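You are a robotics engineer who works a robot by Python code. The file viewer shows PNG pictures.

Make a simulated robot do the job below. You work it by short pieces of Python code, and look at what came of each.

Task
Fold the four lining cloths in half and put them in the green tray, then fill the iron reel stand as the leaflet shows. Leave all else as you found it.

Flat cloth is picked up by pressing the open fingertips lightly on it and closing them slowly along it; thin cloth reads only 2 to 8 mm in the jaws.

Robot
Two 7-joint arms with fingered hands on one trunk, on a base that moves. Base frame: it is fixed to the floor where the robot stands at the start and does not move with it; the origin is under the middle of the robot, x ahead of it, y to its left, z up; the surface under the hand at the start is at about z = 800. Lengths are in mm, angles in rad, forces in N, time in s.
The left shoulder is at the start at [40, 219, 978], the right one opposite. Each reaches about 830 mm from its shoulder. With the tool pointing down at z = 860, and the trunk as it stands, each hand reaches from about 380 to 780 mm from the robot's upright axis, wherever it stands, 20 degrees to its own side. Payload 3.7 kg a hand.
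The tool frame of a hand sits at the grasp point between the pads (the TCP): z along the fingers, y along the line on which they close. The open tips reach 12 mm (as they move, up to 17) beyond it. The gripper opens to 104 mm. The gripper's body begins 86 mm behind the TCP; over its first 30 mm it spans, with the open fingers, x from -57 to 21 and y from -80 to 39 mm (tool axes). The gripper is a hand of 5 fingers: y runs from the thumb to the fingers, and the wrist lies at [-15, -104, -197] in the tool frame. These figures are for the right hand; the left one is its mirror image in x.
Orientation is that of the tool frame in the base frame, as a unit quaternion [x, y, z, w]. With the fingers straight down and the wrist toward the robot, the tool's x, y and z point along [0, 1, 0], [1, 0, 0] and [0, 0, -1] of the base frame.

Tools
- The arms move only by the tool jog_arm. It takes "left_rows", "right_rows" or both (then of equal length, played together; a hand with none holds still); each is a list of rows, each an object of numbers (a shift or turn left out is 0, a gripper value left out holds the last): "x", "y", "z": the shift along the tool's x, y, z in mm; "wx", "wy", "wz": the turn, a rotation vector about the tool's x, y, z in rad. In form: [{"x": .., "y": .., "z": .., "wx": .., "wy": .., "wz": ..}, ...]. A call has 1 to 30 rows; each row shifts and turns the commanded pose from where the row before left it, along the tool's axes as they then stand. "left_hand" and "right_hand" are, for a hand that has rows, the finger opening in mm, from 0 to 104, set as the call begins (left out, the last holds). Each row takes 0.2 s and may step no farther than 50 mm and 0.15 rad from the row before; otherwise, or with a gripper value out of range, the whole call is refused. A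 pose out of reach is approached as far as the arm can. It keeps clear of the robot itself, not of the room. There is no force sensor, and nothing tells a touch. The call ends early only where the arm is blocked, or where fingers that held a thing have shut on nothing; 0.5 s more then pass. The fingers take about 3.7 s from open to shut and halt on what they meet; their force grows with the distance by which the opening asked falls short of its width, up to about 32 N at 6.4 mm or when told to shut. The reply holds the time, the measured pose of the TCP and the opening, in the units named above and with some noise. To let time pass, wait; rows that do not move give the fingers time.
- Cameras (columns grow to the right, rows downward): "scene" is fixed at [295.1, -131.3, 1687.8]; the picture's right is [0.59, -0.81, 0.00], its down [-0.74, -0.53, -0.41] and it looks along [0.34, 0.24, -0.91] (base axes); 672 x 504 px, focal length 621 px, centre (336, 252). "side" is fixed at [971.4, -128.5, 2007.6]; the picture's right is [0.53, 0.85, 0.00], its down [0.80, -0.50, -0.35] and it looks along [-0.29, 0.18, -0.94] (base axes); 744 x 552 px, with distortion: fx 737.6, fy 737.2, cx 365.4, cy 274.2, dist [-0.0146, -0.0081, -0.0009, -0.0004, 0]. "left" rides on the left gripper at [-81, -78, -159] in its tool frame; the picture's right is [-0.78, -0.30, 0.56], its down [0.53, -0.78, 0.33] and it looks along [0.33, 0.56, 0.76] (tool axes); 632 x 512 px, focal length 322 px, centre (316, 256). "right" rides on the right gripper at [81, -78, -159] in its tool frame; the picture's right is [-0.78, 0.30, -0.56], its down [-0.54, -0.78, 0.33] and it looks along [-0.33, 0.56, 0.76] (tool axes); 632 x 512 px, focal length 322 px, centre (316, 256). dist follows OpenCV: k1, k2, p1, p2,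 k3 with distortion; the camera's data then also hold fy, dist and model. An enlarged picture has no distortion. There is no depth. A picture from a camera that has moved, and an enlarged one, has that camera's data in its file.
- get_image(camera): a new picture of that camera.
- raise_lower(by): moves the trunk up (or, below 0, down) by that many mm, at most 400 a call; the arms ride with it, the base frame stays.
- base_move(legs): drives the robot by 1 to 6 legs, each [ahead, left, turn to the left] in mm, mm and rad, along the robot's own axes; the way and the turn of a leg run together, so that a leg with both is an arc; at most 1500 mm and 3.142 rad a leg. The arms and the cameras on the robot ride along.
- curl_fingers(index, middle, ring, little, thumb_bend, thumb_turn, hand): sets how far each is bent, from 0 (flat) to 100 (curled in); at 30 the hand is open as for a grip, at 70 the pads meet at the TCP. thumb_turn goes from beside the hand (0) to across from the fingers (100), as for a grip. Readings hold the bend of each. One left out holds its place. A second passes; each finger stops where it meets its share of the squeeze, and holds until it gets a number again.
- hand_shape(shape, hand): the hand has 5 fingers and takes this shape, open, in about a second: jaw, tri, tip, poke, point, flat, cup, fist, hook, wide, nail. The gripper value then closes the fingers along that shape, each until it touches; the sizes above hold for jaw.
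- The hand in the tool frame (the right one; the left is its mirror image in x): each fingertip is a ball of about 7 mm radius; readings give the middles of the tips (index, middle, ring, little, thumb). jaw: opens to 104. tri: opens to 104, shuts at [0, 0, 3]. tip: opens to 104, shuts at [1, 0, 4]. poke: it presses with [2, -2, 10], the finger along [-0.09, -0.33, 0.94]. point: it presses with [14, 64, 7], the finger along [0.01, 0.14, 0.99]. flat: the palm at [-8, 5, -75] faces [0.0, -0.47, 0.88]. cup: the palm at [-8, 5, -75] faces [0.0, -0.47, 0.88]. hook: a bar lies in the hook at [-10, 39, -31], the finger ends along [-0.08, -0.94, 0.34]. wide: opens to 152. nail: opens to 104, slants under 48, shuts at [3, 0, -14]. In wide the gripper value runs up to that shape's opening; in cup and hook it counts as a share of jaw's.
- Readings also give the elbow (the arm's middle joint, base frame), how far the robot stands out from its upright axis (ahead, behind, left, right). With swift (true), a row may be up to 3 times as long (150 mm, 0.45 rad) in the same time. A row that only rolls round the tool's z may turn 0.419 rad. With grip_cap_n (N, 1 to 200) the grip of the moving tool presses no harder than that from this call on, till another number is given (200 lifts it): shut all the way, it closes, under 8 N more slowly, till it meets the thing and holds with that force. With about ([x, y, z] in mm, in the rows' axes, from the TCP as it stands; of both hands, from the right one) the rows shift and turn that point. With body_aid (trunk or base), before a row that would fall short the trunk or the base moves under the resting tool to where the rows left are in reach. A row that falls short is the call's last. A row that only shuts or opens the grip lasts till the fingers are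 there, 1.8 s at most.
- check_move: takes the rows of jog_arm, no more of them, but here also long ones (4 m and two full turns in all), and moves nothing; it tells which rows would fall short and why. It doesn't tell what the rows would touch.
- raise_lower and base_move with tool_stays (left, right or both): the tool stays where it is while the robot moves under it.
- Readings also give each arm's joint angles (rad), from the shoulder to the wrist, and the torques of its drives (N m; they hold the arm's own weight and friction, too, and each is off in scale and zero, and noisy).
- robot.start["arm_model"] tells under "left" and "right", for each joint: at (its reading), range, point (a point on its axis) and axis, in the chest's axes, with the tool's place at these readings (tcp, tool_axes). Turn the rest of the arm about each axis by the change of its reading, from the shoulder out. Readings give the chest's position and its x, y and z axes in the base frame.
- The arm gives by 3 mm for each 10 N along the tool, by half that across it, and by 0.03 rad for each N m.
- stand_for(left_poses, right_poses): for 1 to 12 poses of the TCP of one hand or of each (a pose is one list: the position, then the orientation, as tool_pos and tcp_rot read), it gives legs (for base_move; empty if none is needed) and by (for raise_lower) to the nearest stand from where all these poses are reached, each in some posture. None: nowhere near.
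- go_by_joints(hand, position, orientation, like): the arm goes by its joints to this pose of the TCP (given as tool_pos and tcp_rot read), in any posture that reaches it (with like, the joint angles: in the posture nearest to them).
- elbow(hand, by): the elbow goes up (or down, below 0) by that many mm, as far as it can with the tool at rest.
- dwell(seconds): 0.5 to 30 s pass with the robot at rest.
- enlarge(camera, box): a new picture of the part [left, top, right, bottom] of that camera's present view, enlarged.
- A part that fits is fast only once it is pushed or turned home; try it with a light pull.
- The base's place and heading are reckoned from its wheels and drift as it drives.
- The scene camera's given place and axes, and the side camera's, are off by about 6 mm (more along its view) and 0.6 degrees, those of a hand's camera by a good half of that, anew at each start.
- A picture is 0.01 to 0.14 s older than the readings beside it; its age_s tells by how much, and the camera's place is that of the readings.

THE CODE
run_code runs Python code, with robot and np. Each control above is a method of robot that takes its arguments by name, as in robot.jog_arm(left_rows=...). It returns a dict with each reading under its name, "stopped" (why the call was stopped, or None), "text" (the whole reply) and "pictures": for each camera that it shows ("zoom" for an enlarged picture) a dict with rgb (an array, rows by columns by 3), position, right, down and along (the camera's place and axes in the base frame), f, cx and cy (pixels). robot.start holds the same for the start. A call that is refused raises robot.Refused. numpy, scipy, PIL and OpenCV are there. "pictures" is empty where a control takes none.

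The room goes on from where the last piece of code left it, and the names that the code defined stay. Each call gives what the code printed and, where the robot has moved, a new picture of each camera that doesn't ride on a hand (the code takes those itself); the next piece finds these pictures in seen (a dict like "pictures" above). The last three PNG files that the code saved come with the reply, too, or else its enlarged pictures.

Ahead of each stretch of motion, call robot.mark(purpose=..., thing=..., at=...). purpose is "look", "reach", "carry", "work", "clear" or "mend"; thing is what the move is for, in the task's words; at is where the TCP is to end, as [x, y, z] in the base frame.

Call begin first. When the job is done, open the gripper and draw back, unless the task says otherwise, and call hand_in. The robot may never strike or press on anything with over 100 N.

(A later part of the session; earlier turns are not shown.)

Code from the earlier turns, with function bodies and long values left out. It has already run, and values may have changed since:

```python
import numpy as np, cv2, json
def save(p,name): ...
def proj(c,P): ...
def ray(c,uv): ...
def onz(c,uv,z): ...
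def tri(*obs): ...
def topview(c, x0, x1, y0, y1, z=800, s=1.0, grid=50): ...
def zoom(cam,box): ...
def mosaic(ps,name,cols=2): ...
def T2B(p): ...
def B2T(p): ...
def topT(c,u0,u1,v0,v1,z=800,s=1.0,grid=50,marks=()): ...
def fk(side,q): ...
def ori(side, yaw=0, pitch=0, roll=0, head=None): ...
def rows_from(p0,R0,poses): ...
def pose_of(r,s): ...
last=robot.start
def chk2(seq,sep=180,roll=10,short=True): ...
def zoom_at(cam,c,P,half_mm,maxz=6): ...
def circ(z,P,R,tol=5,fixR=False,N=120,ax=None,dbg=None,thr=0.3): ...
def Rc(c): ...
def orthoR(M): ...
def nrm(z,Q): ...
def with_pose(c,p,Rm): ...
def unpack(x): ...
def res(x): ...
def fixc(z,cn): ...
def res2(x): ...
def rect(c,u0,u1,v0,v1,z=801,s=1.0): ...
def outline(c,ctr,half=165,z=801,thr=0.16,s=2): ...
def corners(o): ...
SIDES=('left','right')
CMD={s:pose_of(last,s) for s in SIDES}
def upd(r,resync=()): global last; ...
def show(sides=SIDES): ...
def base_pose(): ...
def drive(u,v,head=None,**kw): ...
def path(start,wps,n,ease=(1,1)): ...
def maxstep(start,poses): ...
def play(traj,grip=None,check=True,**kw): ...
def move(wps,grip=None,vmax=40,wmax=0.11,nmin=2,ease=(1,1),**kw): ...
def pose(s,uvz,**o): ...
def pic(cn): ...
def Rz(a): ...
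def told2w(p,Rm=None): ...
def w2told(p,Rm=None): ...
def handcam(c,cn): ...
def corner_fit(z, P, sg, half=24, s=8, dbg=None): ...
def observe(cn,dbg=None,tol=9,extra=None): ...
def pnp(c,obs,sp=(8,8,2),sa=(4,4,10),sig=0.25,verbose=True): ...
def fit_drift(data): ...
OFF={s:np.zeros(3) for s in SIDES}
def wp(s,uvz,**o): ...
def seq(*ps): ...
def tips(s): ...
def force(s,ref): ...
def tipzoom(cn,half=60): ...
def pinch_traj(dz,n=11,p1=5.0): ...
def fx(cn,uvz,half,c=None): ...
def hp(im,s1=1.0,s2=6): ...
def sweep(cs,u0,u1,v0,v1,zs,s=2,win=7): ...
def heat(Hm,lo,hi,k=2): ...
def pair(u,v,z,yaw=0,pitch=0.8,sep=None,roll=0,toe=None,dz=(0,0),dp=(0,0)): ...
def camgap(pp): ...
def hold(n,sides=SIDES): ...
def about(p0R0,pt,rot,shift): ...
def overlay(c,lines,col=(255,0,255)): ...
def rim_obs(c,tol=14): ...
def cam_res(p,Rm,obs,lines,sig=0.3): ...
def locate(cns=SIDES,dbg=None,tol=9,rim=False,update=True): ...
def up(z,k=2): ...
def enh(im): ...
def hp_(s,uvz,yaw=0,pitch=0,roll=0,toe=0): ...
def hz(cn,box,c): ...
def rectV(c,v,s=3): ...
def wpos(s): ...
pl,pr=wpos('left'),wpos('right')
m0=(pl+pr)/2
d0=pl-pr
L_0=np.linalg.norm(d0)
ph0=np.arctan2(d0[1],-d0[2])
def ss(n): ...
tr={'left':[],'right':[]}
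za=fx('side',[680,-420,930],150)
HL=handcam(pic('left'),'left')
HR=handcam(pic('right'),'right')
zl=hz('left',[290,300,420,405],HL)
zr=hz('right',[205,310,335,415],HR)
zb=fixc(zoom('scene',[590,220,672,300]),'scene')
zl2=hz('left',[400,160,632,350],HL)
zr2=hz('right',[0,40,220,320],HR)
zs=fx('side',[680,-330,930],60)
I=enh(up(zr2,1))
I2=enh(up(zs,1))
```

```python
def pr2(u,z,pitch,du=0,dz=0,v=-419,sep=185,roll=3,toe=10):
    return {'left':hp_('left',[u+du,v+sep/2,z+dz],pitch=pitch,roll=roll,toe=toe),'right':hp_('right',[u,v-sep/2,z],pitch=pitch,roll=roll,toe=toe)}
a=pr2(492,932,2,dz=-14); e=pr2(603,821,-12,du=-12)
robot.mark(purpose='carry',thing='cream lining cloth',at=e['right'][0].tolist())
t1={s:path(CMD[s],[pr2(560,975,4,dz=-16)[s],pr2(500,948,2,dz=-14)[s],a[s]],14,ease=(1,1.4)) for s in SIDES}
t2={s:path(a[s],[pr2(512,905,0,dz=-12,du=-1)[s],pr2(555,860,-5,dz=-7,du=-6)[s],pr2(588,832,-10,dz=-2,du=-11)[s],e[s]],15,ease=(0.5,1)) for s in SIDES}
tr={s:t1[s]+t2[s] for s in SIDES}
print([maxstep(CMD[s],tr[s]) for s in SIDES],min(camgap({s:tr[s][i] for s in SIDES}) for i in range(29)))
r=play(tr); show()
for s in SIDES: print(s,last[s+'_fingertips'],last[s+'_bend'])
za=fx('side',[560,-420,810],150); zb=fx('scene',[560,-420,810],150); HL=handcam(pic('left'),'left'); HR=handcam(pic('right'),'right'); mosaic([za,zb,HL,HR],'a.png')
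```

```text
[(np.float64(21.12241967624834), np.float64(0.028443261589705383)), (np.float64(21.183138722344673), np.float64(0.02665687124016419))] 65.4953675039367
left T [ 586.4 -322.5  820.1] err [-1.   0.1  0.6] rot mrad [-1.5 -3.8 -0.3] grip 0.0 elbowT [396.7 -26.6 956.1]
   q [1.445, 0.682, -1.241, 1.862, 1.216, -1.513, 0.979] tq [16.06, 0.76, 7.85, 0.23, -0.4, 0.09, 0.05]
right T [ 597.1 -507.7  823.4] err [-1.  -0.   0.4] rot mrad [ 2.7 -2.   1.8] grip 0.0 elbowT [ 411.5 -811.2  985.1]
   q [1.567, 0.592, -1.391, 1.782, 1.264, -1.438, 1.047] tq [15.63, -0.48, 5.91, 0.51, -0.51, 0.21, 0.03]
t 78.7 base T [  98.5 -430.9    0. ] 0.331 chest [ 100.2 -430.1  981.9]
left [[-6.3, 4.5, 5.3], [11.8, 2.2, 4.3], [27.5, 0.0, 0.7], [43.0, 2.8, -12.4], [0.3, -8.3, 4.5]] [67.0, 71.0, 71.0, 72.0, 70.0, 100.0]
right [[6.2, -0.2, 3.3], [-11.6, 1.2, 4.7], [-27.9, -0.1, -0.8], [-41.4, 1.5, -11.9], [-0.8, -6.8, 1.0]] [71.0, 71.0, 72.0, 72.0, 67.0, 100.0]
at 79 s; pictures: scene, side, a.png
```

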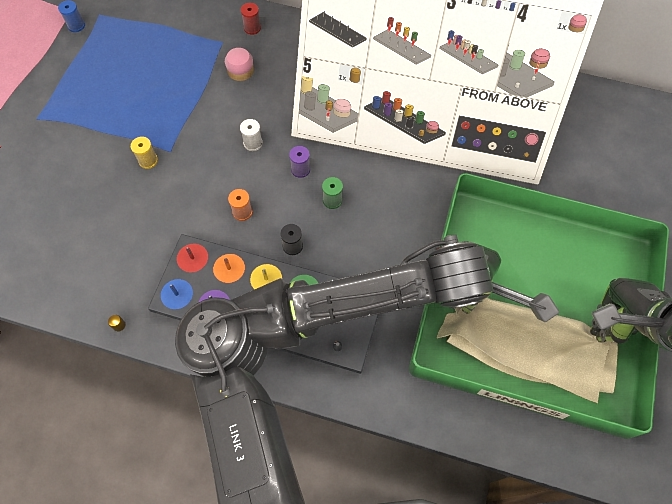

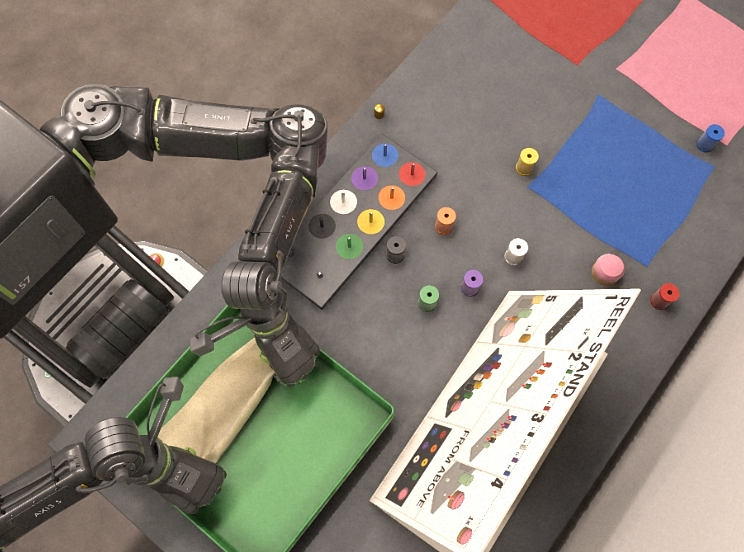

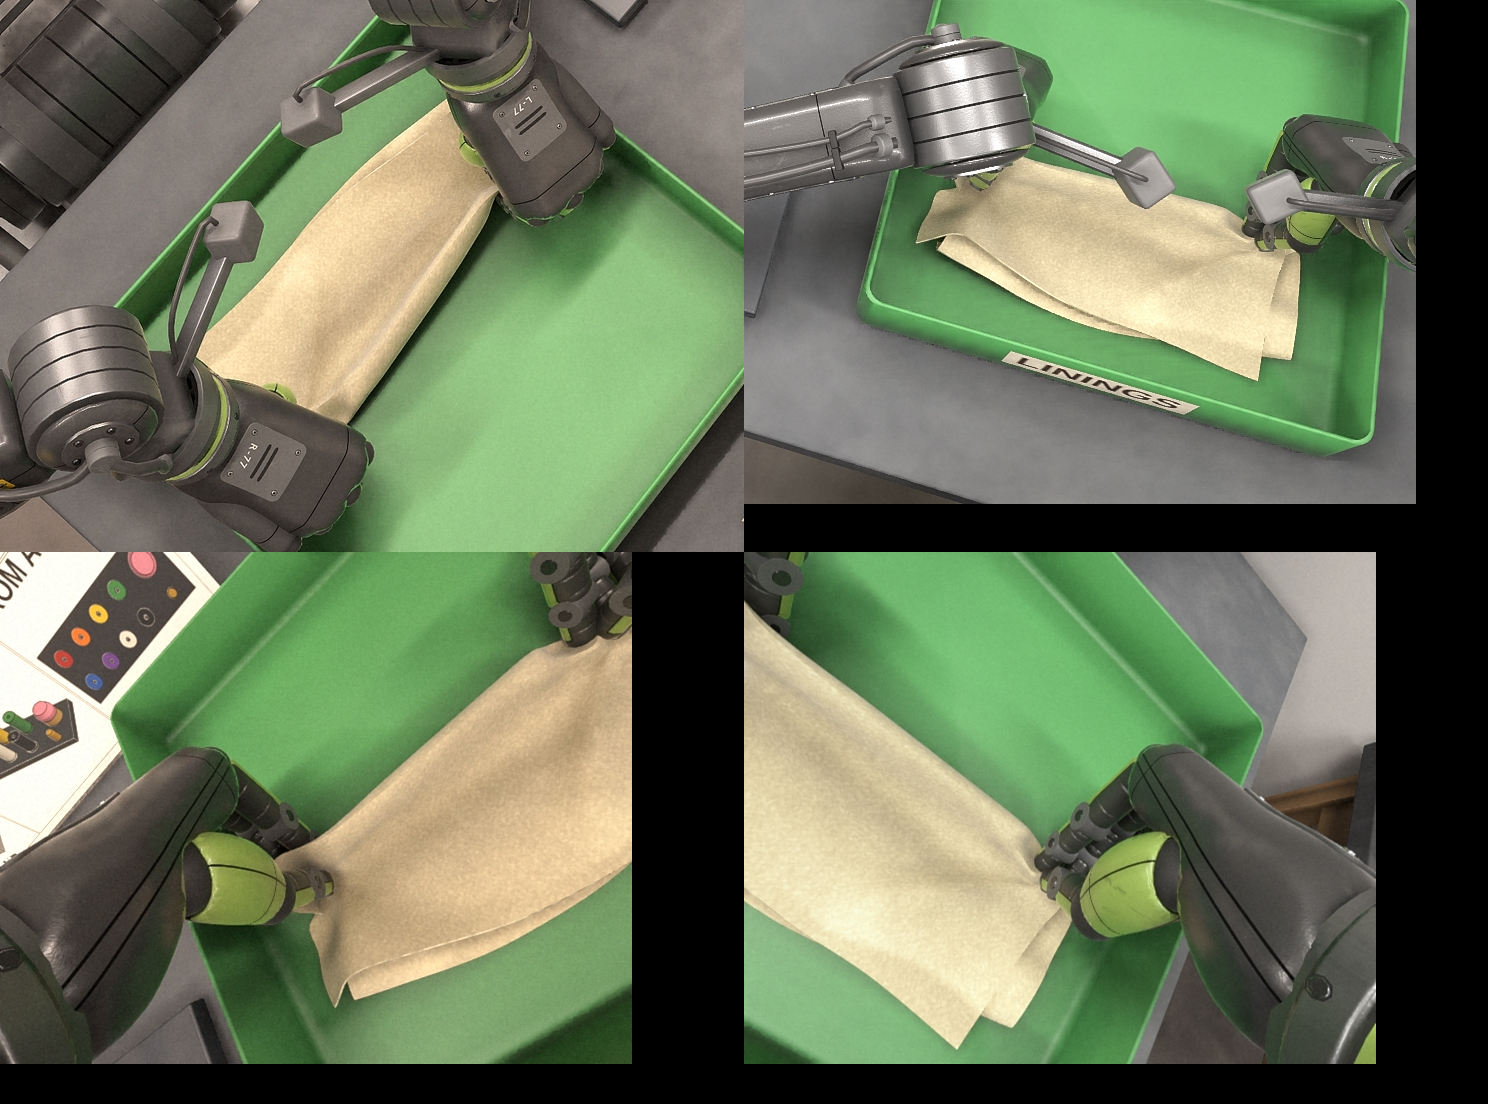

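```python
e1=pr2(606,822,-12,du=-12); e2=pr2(648,824,-10,du=-10); e3=pr2(660,860,-5,du=-5,sep=188); e4=pr2(620,935,0,sep=192,roll=0)
robot.mark(purpose='clear',thing='cream lining cloth',at=e4['right'][0].tolist())
tr={s:[CMD[s]]*2+path(CMD[s],[e1[s]],2,ease=(0,0))+path(e1[s],[e2[s]],5,ease=(0.7,0))+path(e2[s],[e3[s],e4[s]],7,ease=(0,1)) for s in SIDES}
print([maxstep(CMD[s],tr[s]) for s in SIDES],min(camgap({s:tr[s][i] for s in SIDES}) for i in range(len(tr['left']))))
r=play(tr,grip=40); show()
HC=locate(rim=True,tol=8)
za=fx('side',[560,-420,810],150); zb=fx('scene',[560,-420,810],150); mosaic([za,zb,HC['left'],HC['right']],'a.png')
mosaic([np.asarray(topT(t,450,700,-590,-250,z=806,s=2.5,grid=25)) for t in (za,zb,HC['left'],HC['right'])],'b.png')
```

```text
[(np.float64(21.2865991325643), np.float64(0.04867517082124391)), (np.float64(20.84397012108091), np.float64(0.05095207807056939))] 53.44117741219406
left T [ 616.  -319.1  934.3] err [-0.4  0.2  0.8] rot mrad [-2.7  0.7  1.2] grip 39.3 elbowT [ 403.9  -39.5 1016.2]
   q [1.674, 0.635, -1.199, 1.801, 1.215, -1.599, 0.923] tq [15.48, -0.5, 7.63, -0.69, -0.49, 0.45, 0.03]
right T [ 614.3 -511.3  936.9] err [-0.7  0.  -0.1] rot mrad [ 2.6 -3.1 -0.7] grip 40.7 elbowT [ 407.9 -803.4 1045.9]
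   q [1.791, 0.564, -1.347, 1.772, 1.26, -1.532, 1.023] tq [15.92, -1.81, 6.16, -0.29, -0.54, 0.39, 0.01]
t 83.3 base T [  98.5 -430.9    0. ] 0.331 chest [ 100.4 -430.2  981. ]
drift T [-0.2 -9.5  0. ] mrad 9.9
  left rest [-0.   0.1  0. ] [0.1 0.1 0.1] [] rim [ 0 17  7  0] rms None
  right rest [ 0.  -0.1 -0.3] [-0.5  0.1  0.1] [] rim [ 0 12  1  6] rms None
at 83 s; pictures: scene, side, a.png, b.png
```

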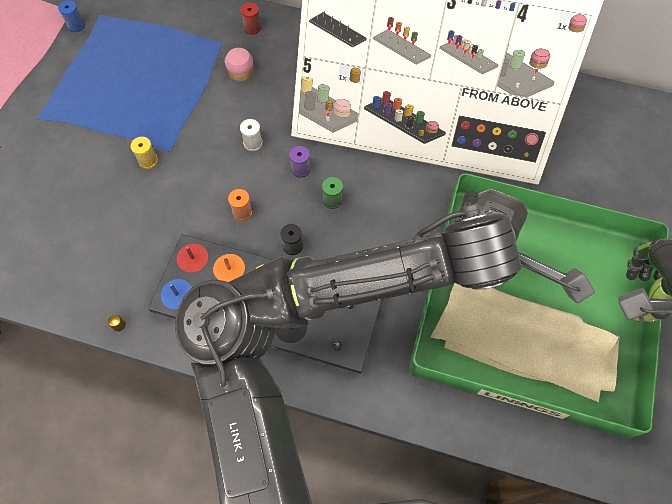

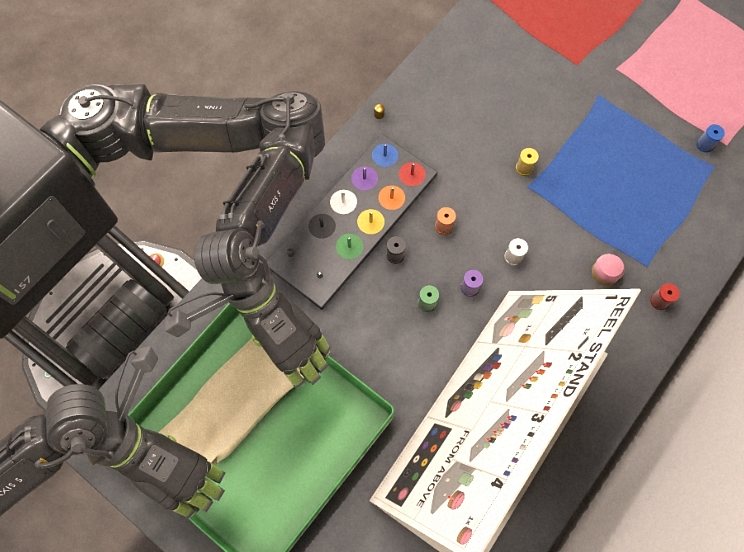

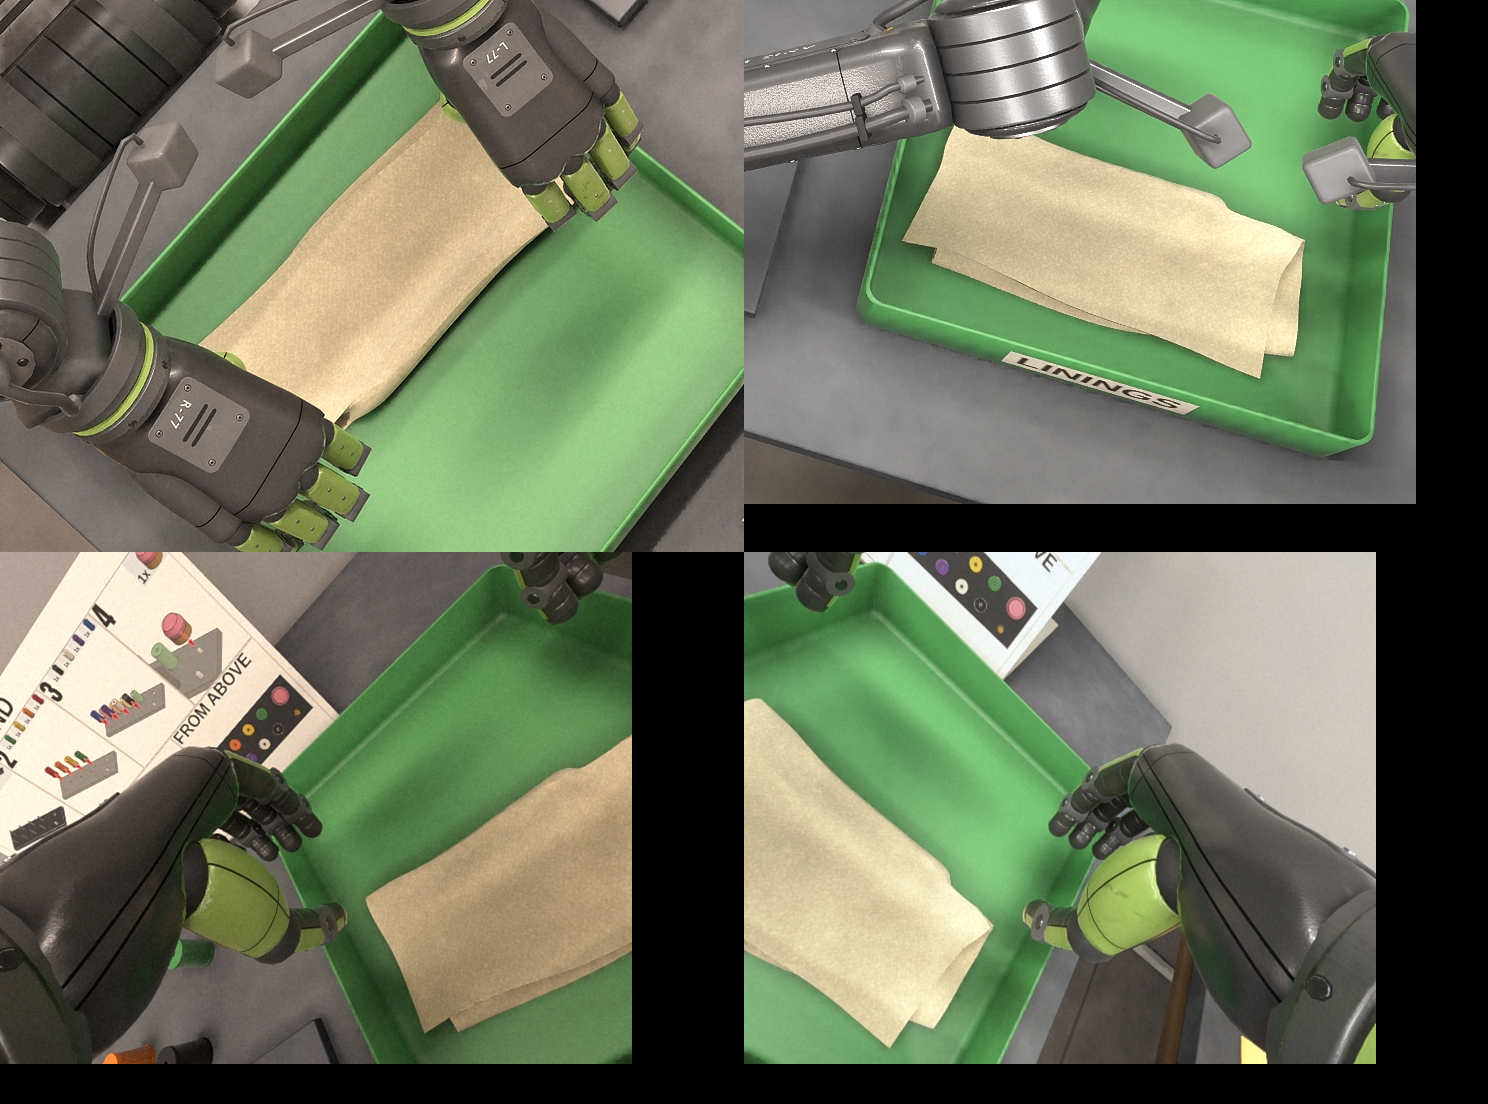

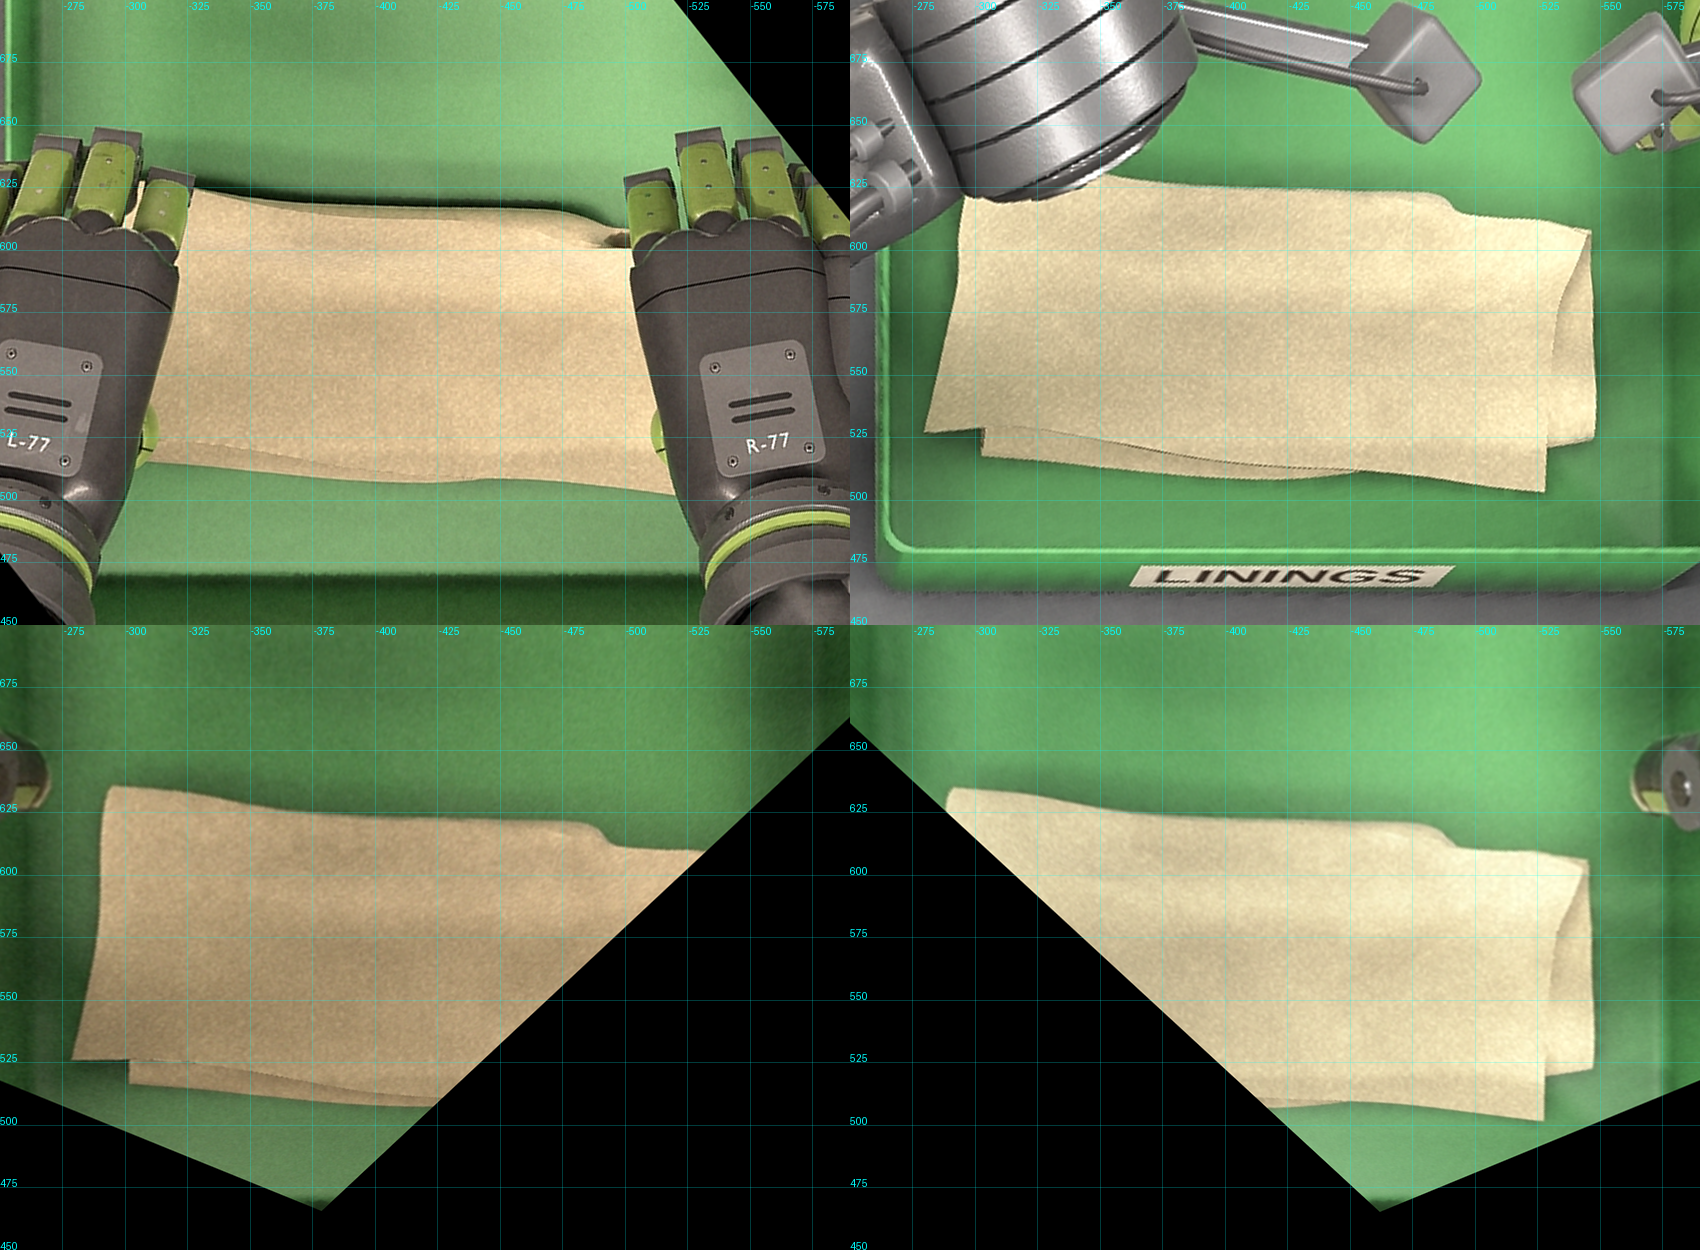

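```python
def at_tip(s,uvz,tip,**o):
    p,Rm=hp_(s,uvz,**o); return (p-Rm@np.array(tip,float),Rm)
THB=[0,-53,3]
o=dict(pitch=14,toe=25)
h=at_tip('right',[510,-510,845],THB,**o); d=at_tip('right',[510,-510,811],THB,**o)
robot.mark(purpose='reach',thing='cream lining cloth',at=d[0].tolist())
tr={'right':path(CMD['right'],[h],9,ease=(1,0.5))+path(h,[d],4,ease=(0.3,1))}
print(min(camgap({'left':CMD['left'],'right':p}) for p in tr['right']))
r=play(tr,grip=90); show(('right',)); print(tips('right'))
mosaic([fx('scene',[520,-510,810],60),tipzoom('right',90)],'a.png')
```

```text
53.2717488111269
right T [ 549.9 -483.7  829.9] err [-1.4 -0.   2.4] rot mrad [-0.3  1.6  4.1] grip 90.6 elbowT [ 397.2 -833.7  983. ]
   q [1.569, 0.674, -1.496, 2.253, 0.78, -1.36, 1.178] tq [11.76, -0.42, 4.52, 0.59, -0.37, 0.25, 0.01]
t 86.3 base T [  98.5 -430.9    0. ] 0.331 chest [  99.8 -430.2  981.8]
[[ 599.2 -460.2  834.9]
 [ 606.2 -476.   836.3]
 [ 612.2 -490.6  842.4]
 [ 612.9 -505.1  859.4]
 [ 508.8 -510.3  813.3]]
at 86 s; pictures: scene, side, a.png
```

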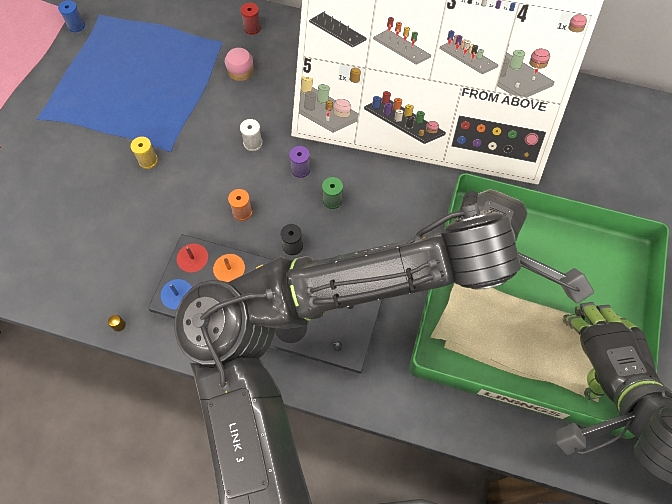

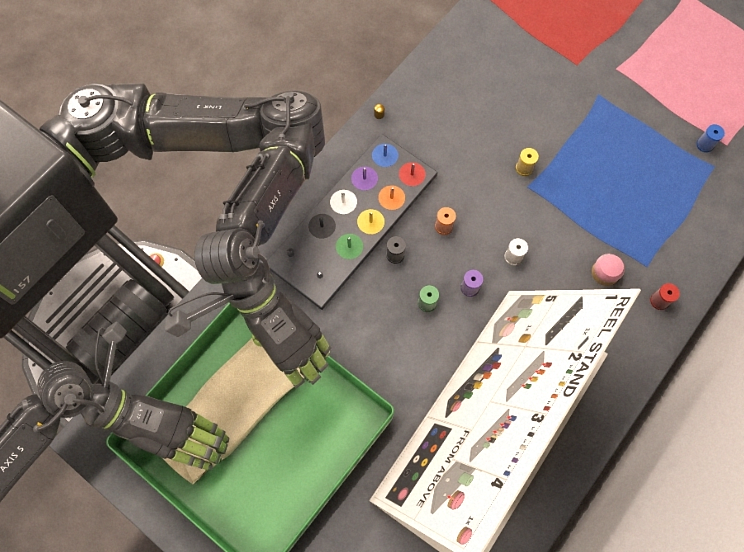

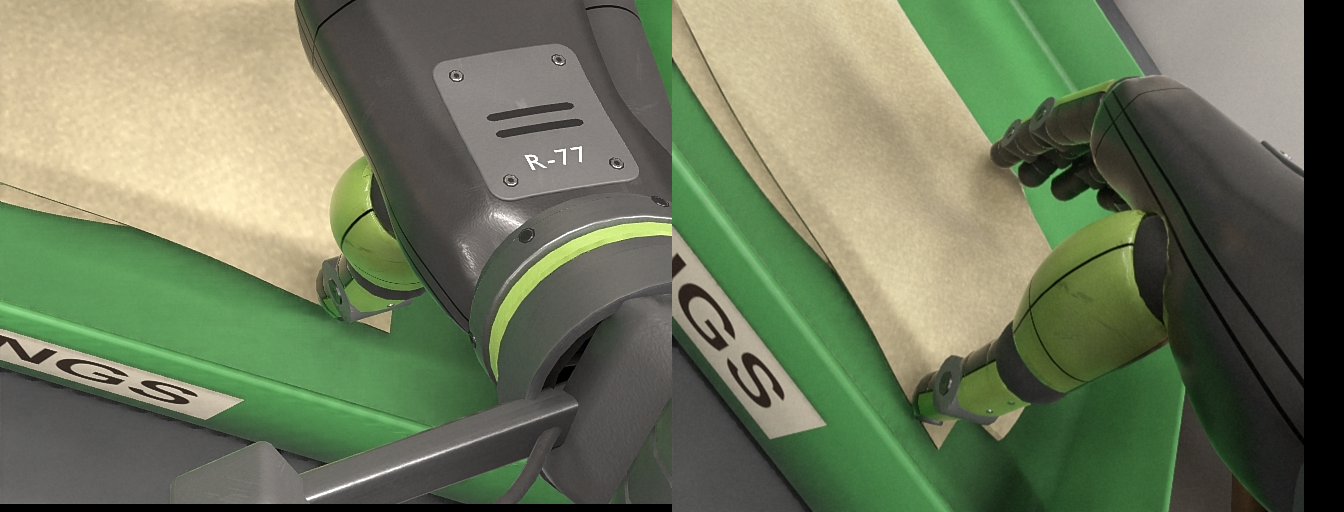

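```python
d2=at_tip('right',[515,-534,812],THB,**o); u2=at_tip('right',[517,-534,835],THB,**o)
tv=pair(640,-419,930,0,pitch=0.5,sep=192)
robot.mark(purpose='work',thing='cream lining cloth',at=d2[0].tolist())
r=play({'right':path(CMD['right'],[d2],6,ease=(0.5,0.7))+path(d2,[u2],2,ease=(0,0))})
robot.mark(purpose='clear',thing='cream lining cloth',at=tv['right'][0].tolist())
tr={'right':path(CMD['right'],[hp_('right',[575,-512,905],pitch=9,toe=19),tv['right']],8,ease=(0.5,1)),'left':path(CMD['left'],[tv['left']],8)}
print(min(camgap({s:tr[s][i] for s in SIDES}) for i in range(8)))
r=play(tr,grip=76); show()
HC=locate(rim=True,tol=8,update=False)
za=fx('side',[560,-420,810],150); zb=fx('scene',[560,-420,810],150)
mosaic([np.asarray(topT(t,450,700,-590,-250,z=806,s=2.5,grid=25)) for t in (za,zb,HC['left'],HC['right'])],'b.png')
```

```text
53.441177412194065
left T [ 635.9 -319.2  929.2] err [-1.2  0.6  0.7] rot mrad [0.3 4.3 2.5] grip 77.0 elbowT [ 408.2  -45.5 1013. ]
   q [1.658, 0.613, -1.211, 1.735, 1.185, -1.564, 0.878] tq [15.83, 0.22, 7.58, -0.16, -0.6, 0.54, 0.11]
right T [ 634.3 -511.5  932.7] err [-0.8  0.3  0.7] rot mrad [-0.4  3.1  3.6] grip 74.3 elbowT [ 410.9 -798.1 1047.1]
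   q [1.787, 0.545, -1.379, 1.7, 1.248, -1.489, 0.979] tq [15.08, -1.51, 6.4, 0.2, -0.56, 0.56, 0.04]
t 91.0 base T [  98.5 -430.9    0. ] 0.331 chest [ 100.5 -430.3  982.5]
drift T [ 1.5 -7.2  0. ] mrad 5.9
  left rest [-0.1  0.3  0. ] [0.  0.3 0.3] ['r_green'] rim [ 0 16  7  0] rms 0.01
  right rest [ 0.1 -0.3 -0.5] [-0.7  0.1 -0.6] [] rim [ 0 12  3  5] rms None
at 91 s; pictures: scene, side, b.png
```

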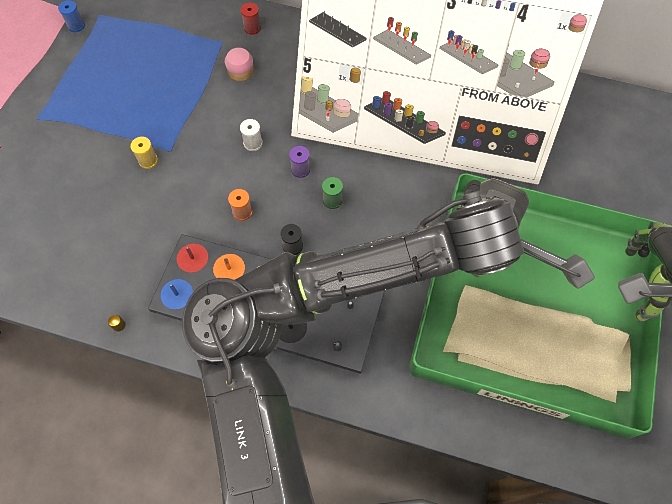

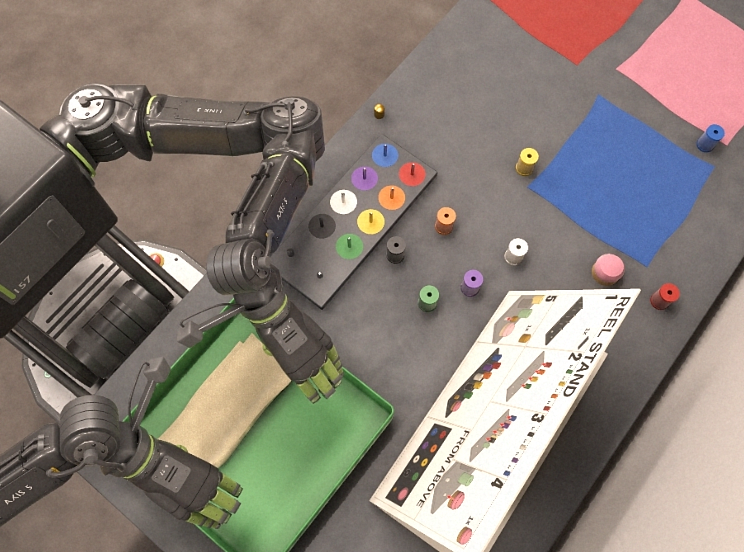

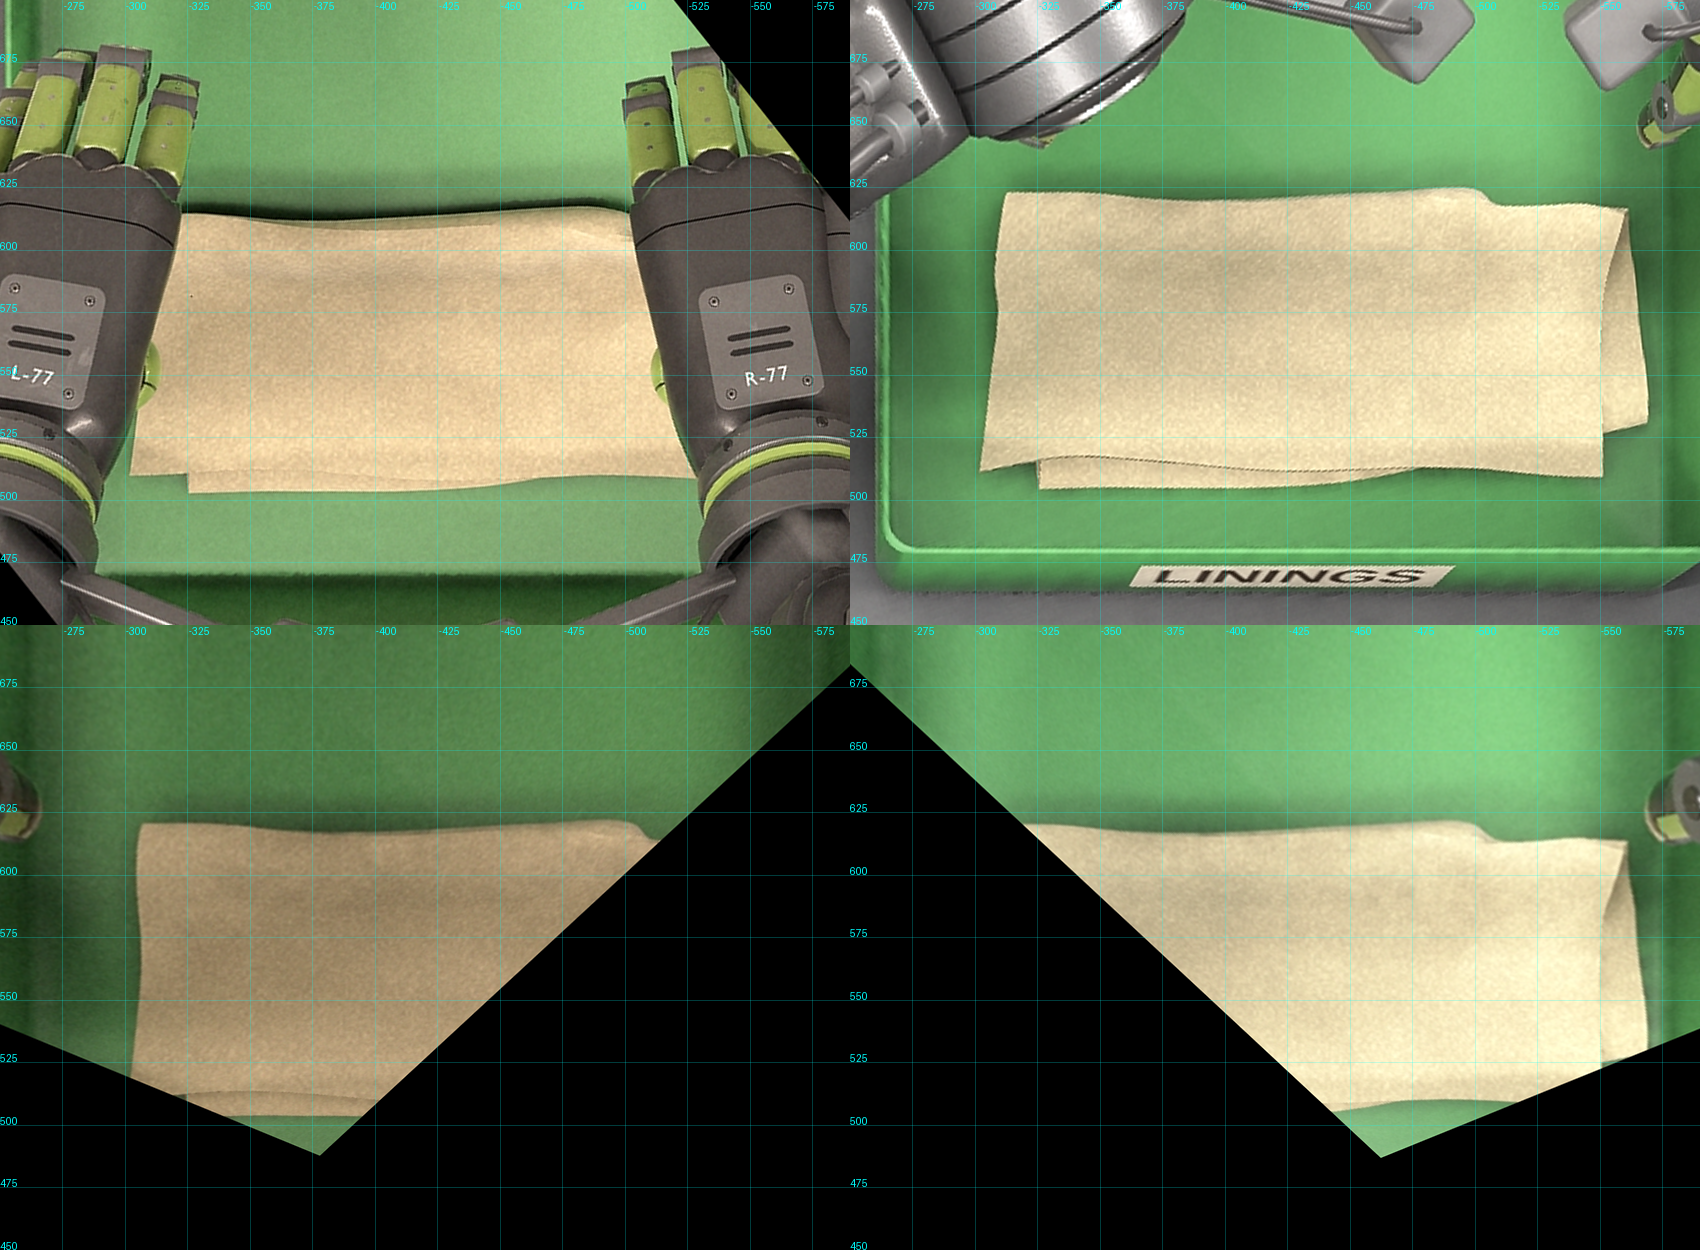

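```python
robot.mark(purpose='reach',thing='blue lining cloth',at=T2B([845,239,815]).tolist())
r=drive(165,337); show()
dbg=[]; HC=locate(tol=16,dbg=dbg); HC=locate(tol=6)
mosaic([HC['left'],HC['right']],'a.png')
for s in SIDES: print(s,wpos(s))
```

```text
left T [691.2 494.1 929.4] err [0. 0. 0.] rot mrad [0. 0. 0.] grip 77.0 elbowT [ 457.1  763.4 1013. ]
   q [1.658, 0.613, -1.211, 1.733, 1.185, -1.562, 0.878] tq [15.53, 0.64, 7.61, -0.72, -0.61, 0.53, 0.09]
right T [694.2 301.5 932.1] err [0. 0. 0.] rot mrad [0. 0. 0.] grip 74.3 elbowT [ 476.8   10.9 1046.9]
   q [1.785, 0.546, -1.377, 1.7, 1.246, -1.487, 0.979] tq [16.12, -2.38, 6.07, -0.57, -0.55, 0.49, 0.08]
t 95.5 base T [154.1 369.5   0. ] 0.358 chest [157.8 371.1 982.3]
drift T [ 3.  -5.8  0. ] mrad 8.8
  left rest [-0.4 -0.1  0.2] [2.3 1.8 0.2] ['r_blue', 'blueNL', 'blueFR', 'blueFL', 'pinkNR', 'redFR'] rim 0 rms 0.15
  right rest [0.4 0.1 0.7] [-1.9  3.5 -0.4] ['r_blue', 'r_white', 'blueNL', 'blueFL', 'pinkNR'] rim 0 rms 0.13
drift T [ 2.9 -5.7  0. ] mrad 8.6
  left rest [-0.4 -0.1  0.1] [2.3 1.6 0.2] ['r_blue', 'blueNL', 'blueFR', 'blueFL', 'pinkNR', 'redFR'] rim 0 rms 0.16
  right rest [0.4 0.1 0.7] [-2.   3.4 -0.3] ['r_blue', 'r_white', 'blueNL', 'blueFL', 'pinkNR'] rim 0 rms 0.13
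left [689.8 494.4 930.9]
right [694.5 301.8 930.1]
at 95 s; pictures: scene, side, a.png
```

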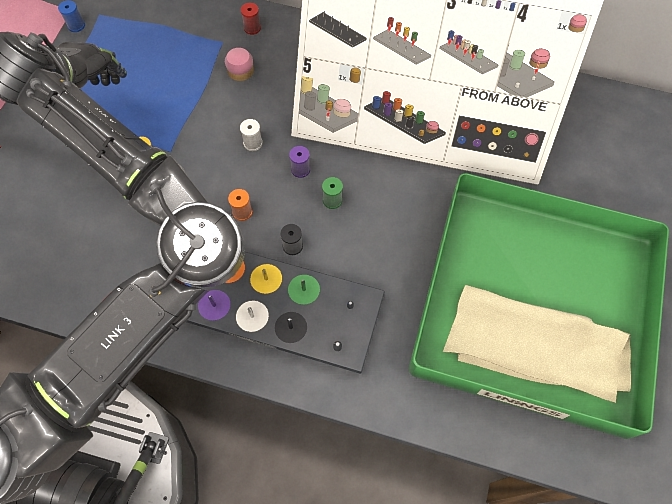

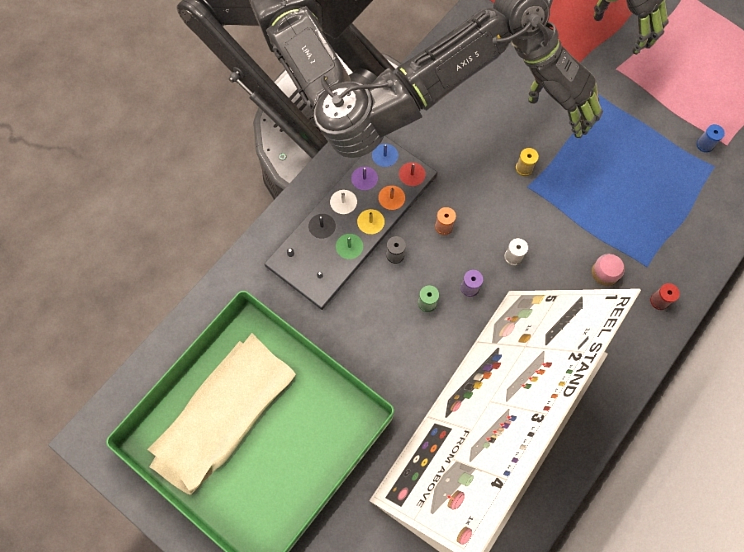

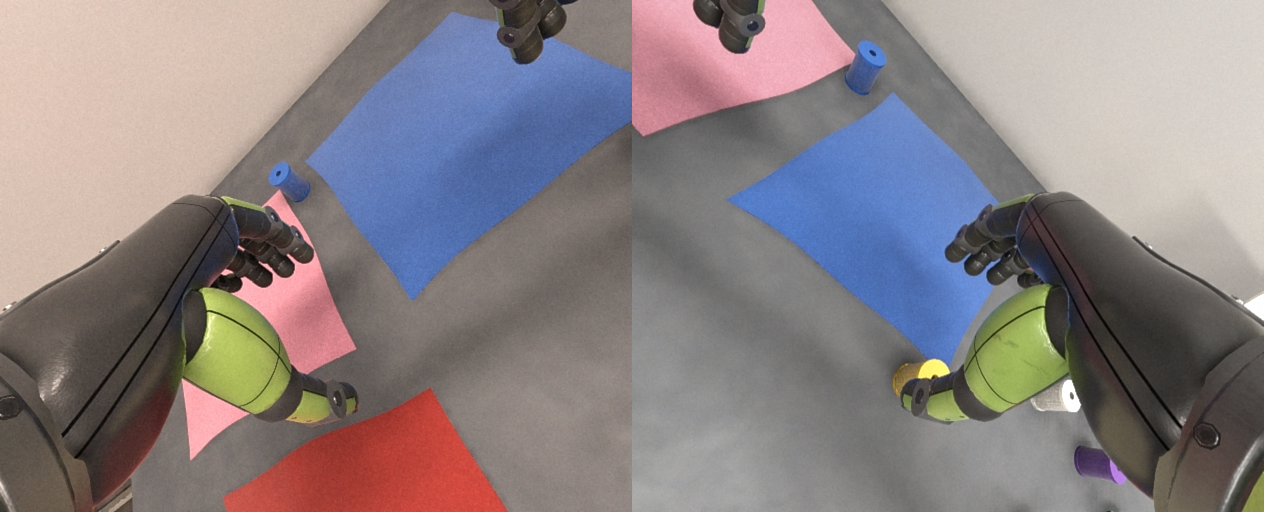

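```python
G=(844,335,0.9)
h0=pair(G[0]-25,G[1]+3,875,G[2],pitch=0.3); h=pair(G[0],G[1],828,G[2],pitch=0.3)
robot.mark(purpose='reach',thing='blue lining cloth',at=pair(G[0],G[1],810,G[2])['right'][0].tolist())
r=move(seq(h0,h),grip=72,vmax=32); show()
HC=locate(tol=6)
for s in SIDES: print(s,last[s+'_fingertips']); print(tips(s))
mosaic([HC['left'],HC['right']],'a.png')
```

```text
left T [843.  429.9 826. ] err [-0.3  0.4 -0.5] rot mrad [ 2.3 -2.7 -3.3] grip 72.7 elbowT [506.6 635.7 974. ]
   q [1.52, 0.182, -1.288, 0.937, 1.019, -1.197, 0.574] tq [20.2, 0.7, 6.0, 1.63, -0.3, 0.67, 0.12]
right T [844.4 237.1 830.8] err [-0.3 -0.3  0.8] rot mrad [ 3.6 -2.1 -1.7] grip 72.9 elbowT [497.5  42.9 989. ]
   q [1.576, 0.436, -1.412, 1.079, 1.185, -1.134, 0.525] tq [19.73, -0.85, 5.75, 1.35, -0.25, 0.71, 0.02]
t 98.2 base T [154.1 369.5   0. ] 0.358 chest [159.2 371.2 983.9]
drift T [ 2.9 -5.7  0. ] mrad 8.6
  left rest [0. 0. 0.] [0. 0. 0.] [] rim 0 rms None
  right rest [0. 0. 0.] [0. 0. 0.] [] rim 0 rms None
left [[-6.0, 42.8, 4.4], [11.0, 43.3, 4.0], [27.7, 44.2, 0.0], [42.1, 43.8, -12.4], [-0.2, -43.5, 3.4]]
[[883.5 418.6 823.4]
 [886.7 435.3 823.9]
 [890.2 451.6 827.9]
 [892.1 465.9 840.4]
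 [799.2 438.3 823.8]]
right [[5.6, 43.1, 4.0], [-11.5, 42.9, 3.6], [-27.6, 43.9, -0.6], [-42.6, 44.3, -13.2], [-0.3, -43.5, 2.7]]
[[886.6 252.3 825.2]
 [889.6 235.4 825.5]
 [893.5 219.8 829.7]
 [896.6 205.1 842.3]
 [802.6 230.3 825.8]]
at 98 s; pictures: scene, side, a.png
```

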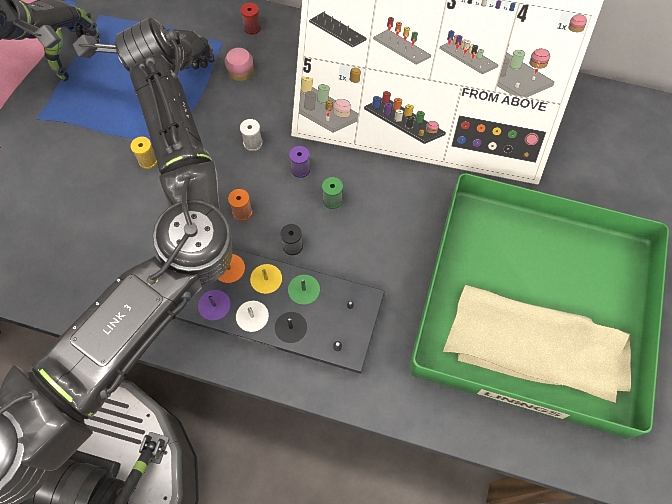

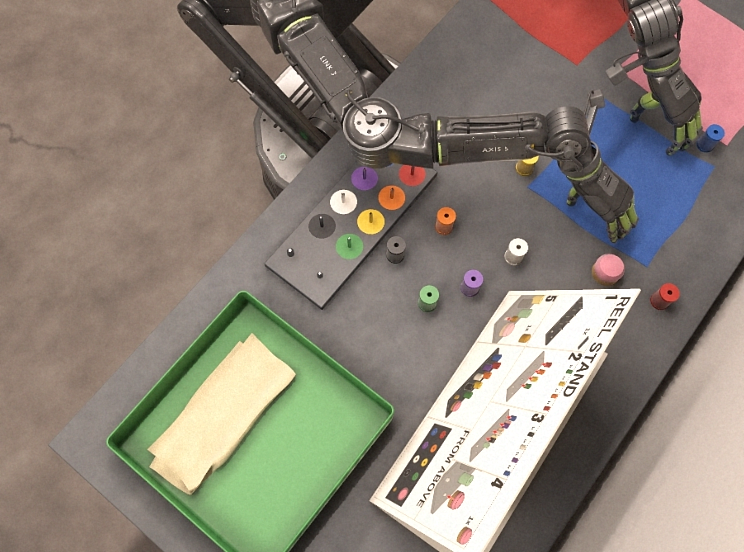

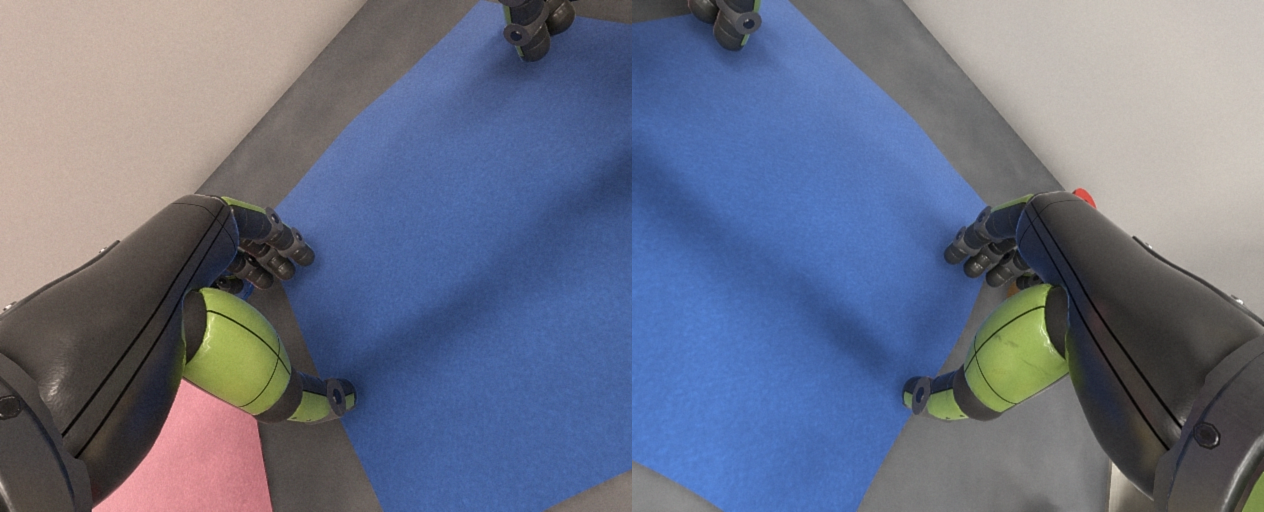

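```python
ref=last
r=move(seq(pair(G[0],G[1],809.3,G[2],pitch=0.3)),vmax=8); show()
for s in SIDES: print(s,force(s,ref)); print(tips(s)[:,2])
```

```text
left T [843.1 429.7 810.6] err [-0.3  0.3  2.8] rot mrad [ 1.6 -5.4 -3.3] grip 72.7 elbowT [505.5 636.1 964.9]
   q [1.491, 0.183, -1.293, 0.941, 1.0, -1.171, 0.581] tq [18.16, -0.34, 5.52, 1.04, -0.23, 0.36, -0.02]
right T [844.6 238.3 815.8] err [-0.   0.9  4.5] rot mrad [ 4.7 -6.5 -0. ] grip 72.9 elbowT [497.3  42.  981. ]
   q [1.546, 0.44, -1.415, 1.087, 1.162, -1.107, 0.536] tq [16.72, -1.2, 4.31, 0.9, -0.24, 0.32, 0.05]
t 99.1 base T [154.1 369.5   0. ] 0.358 chest [158.1 371.4 984.2]
left [-1.5  1.6  3.5]
[808.1 808.6 812.6 825.1 808.3]
right [-1.7 -0.6  5.1]
[810.3 810.7 814.9 827.4 810.6]
at 99 s; pictures: scene, side
```

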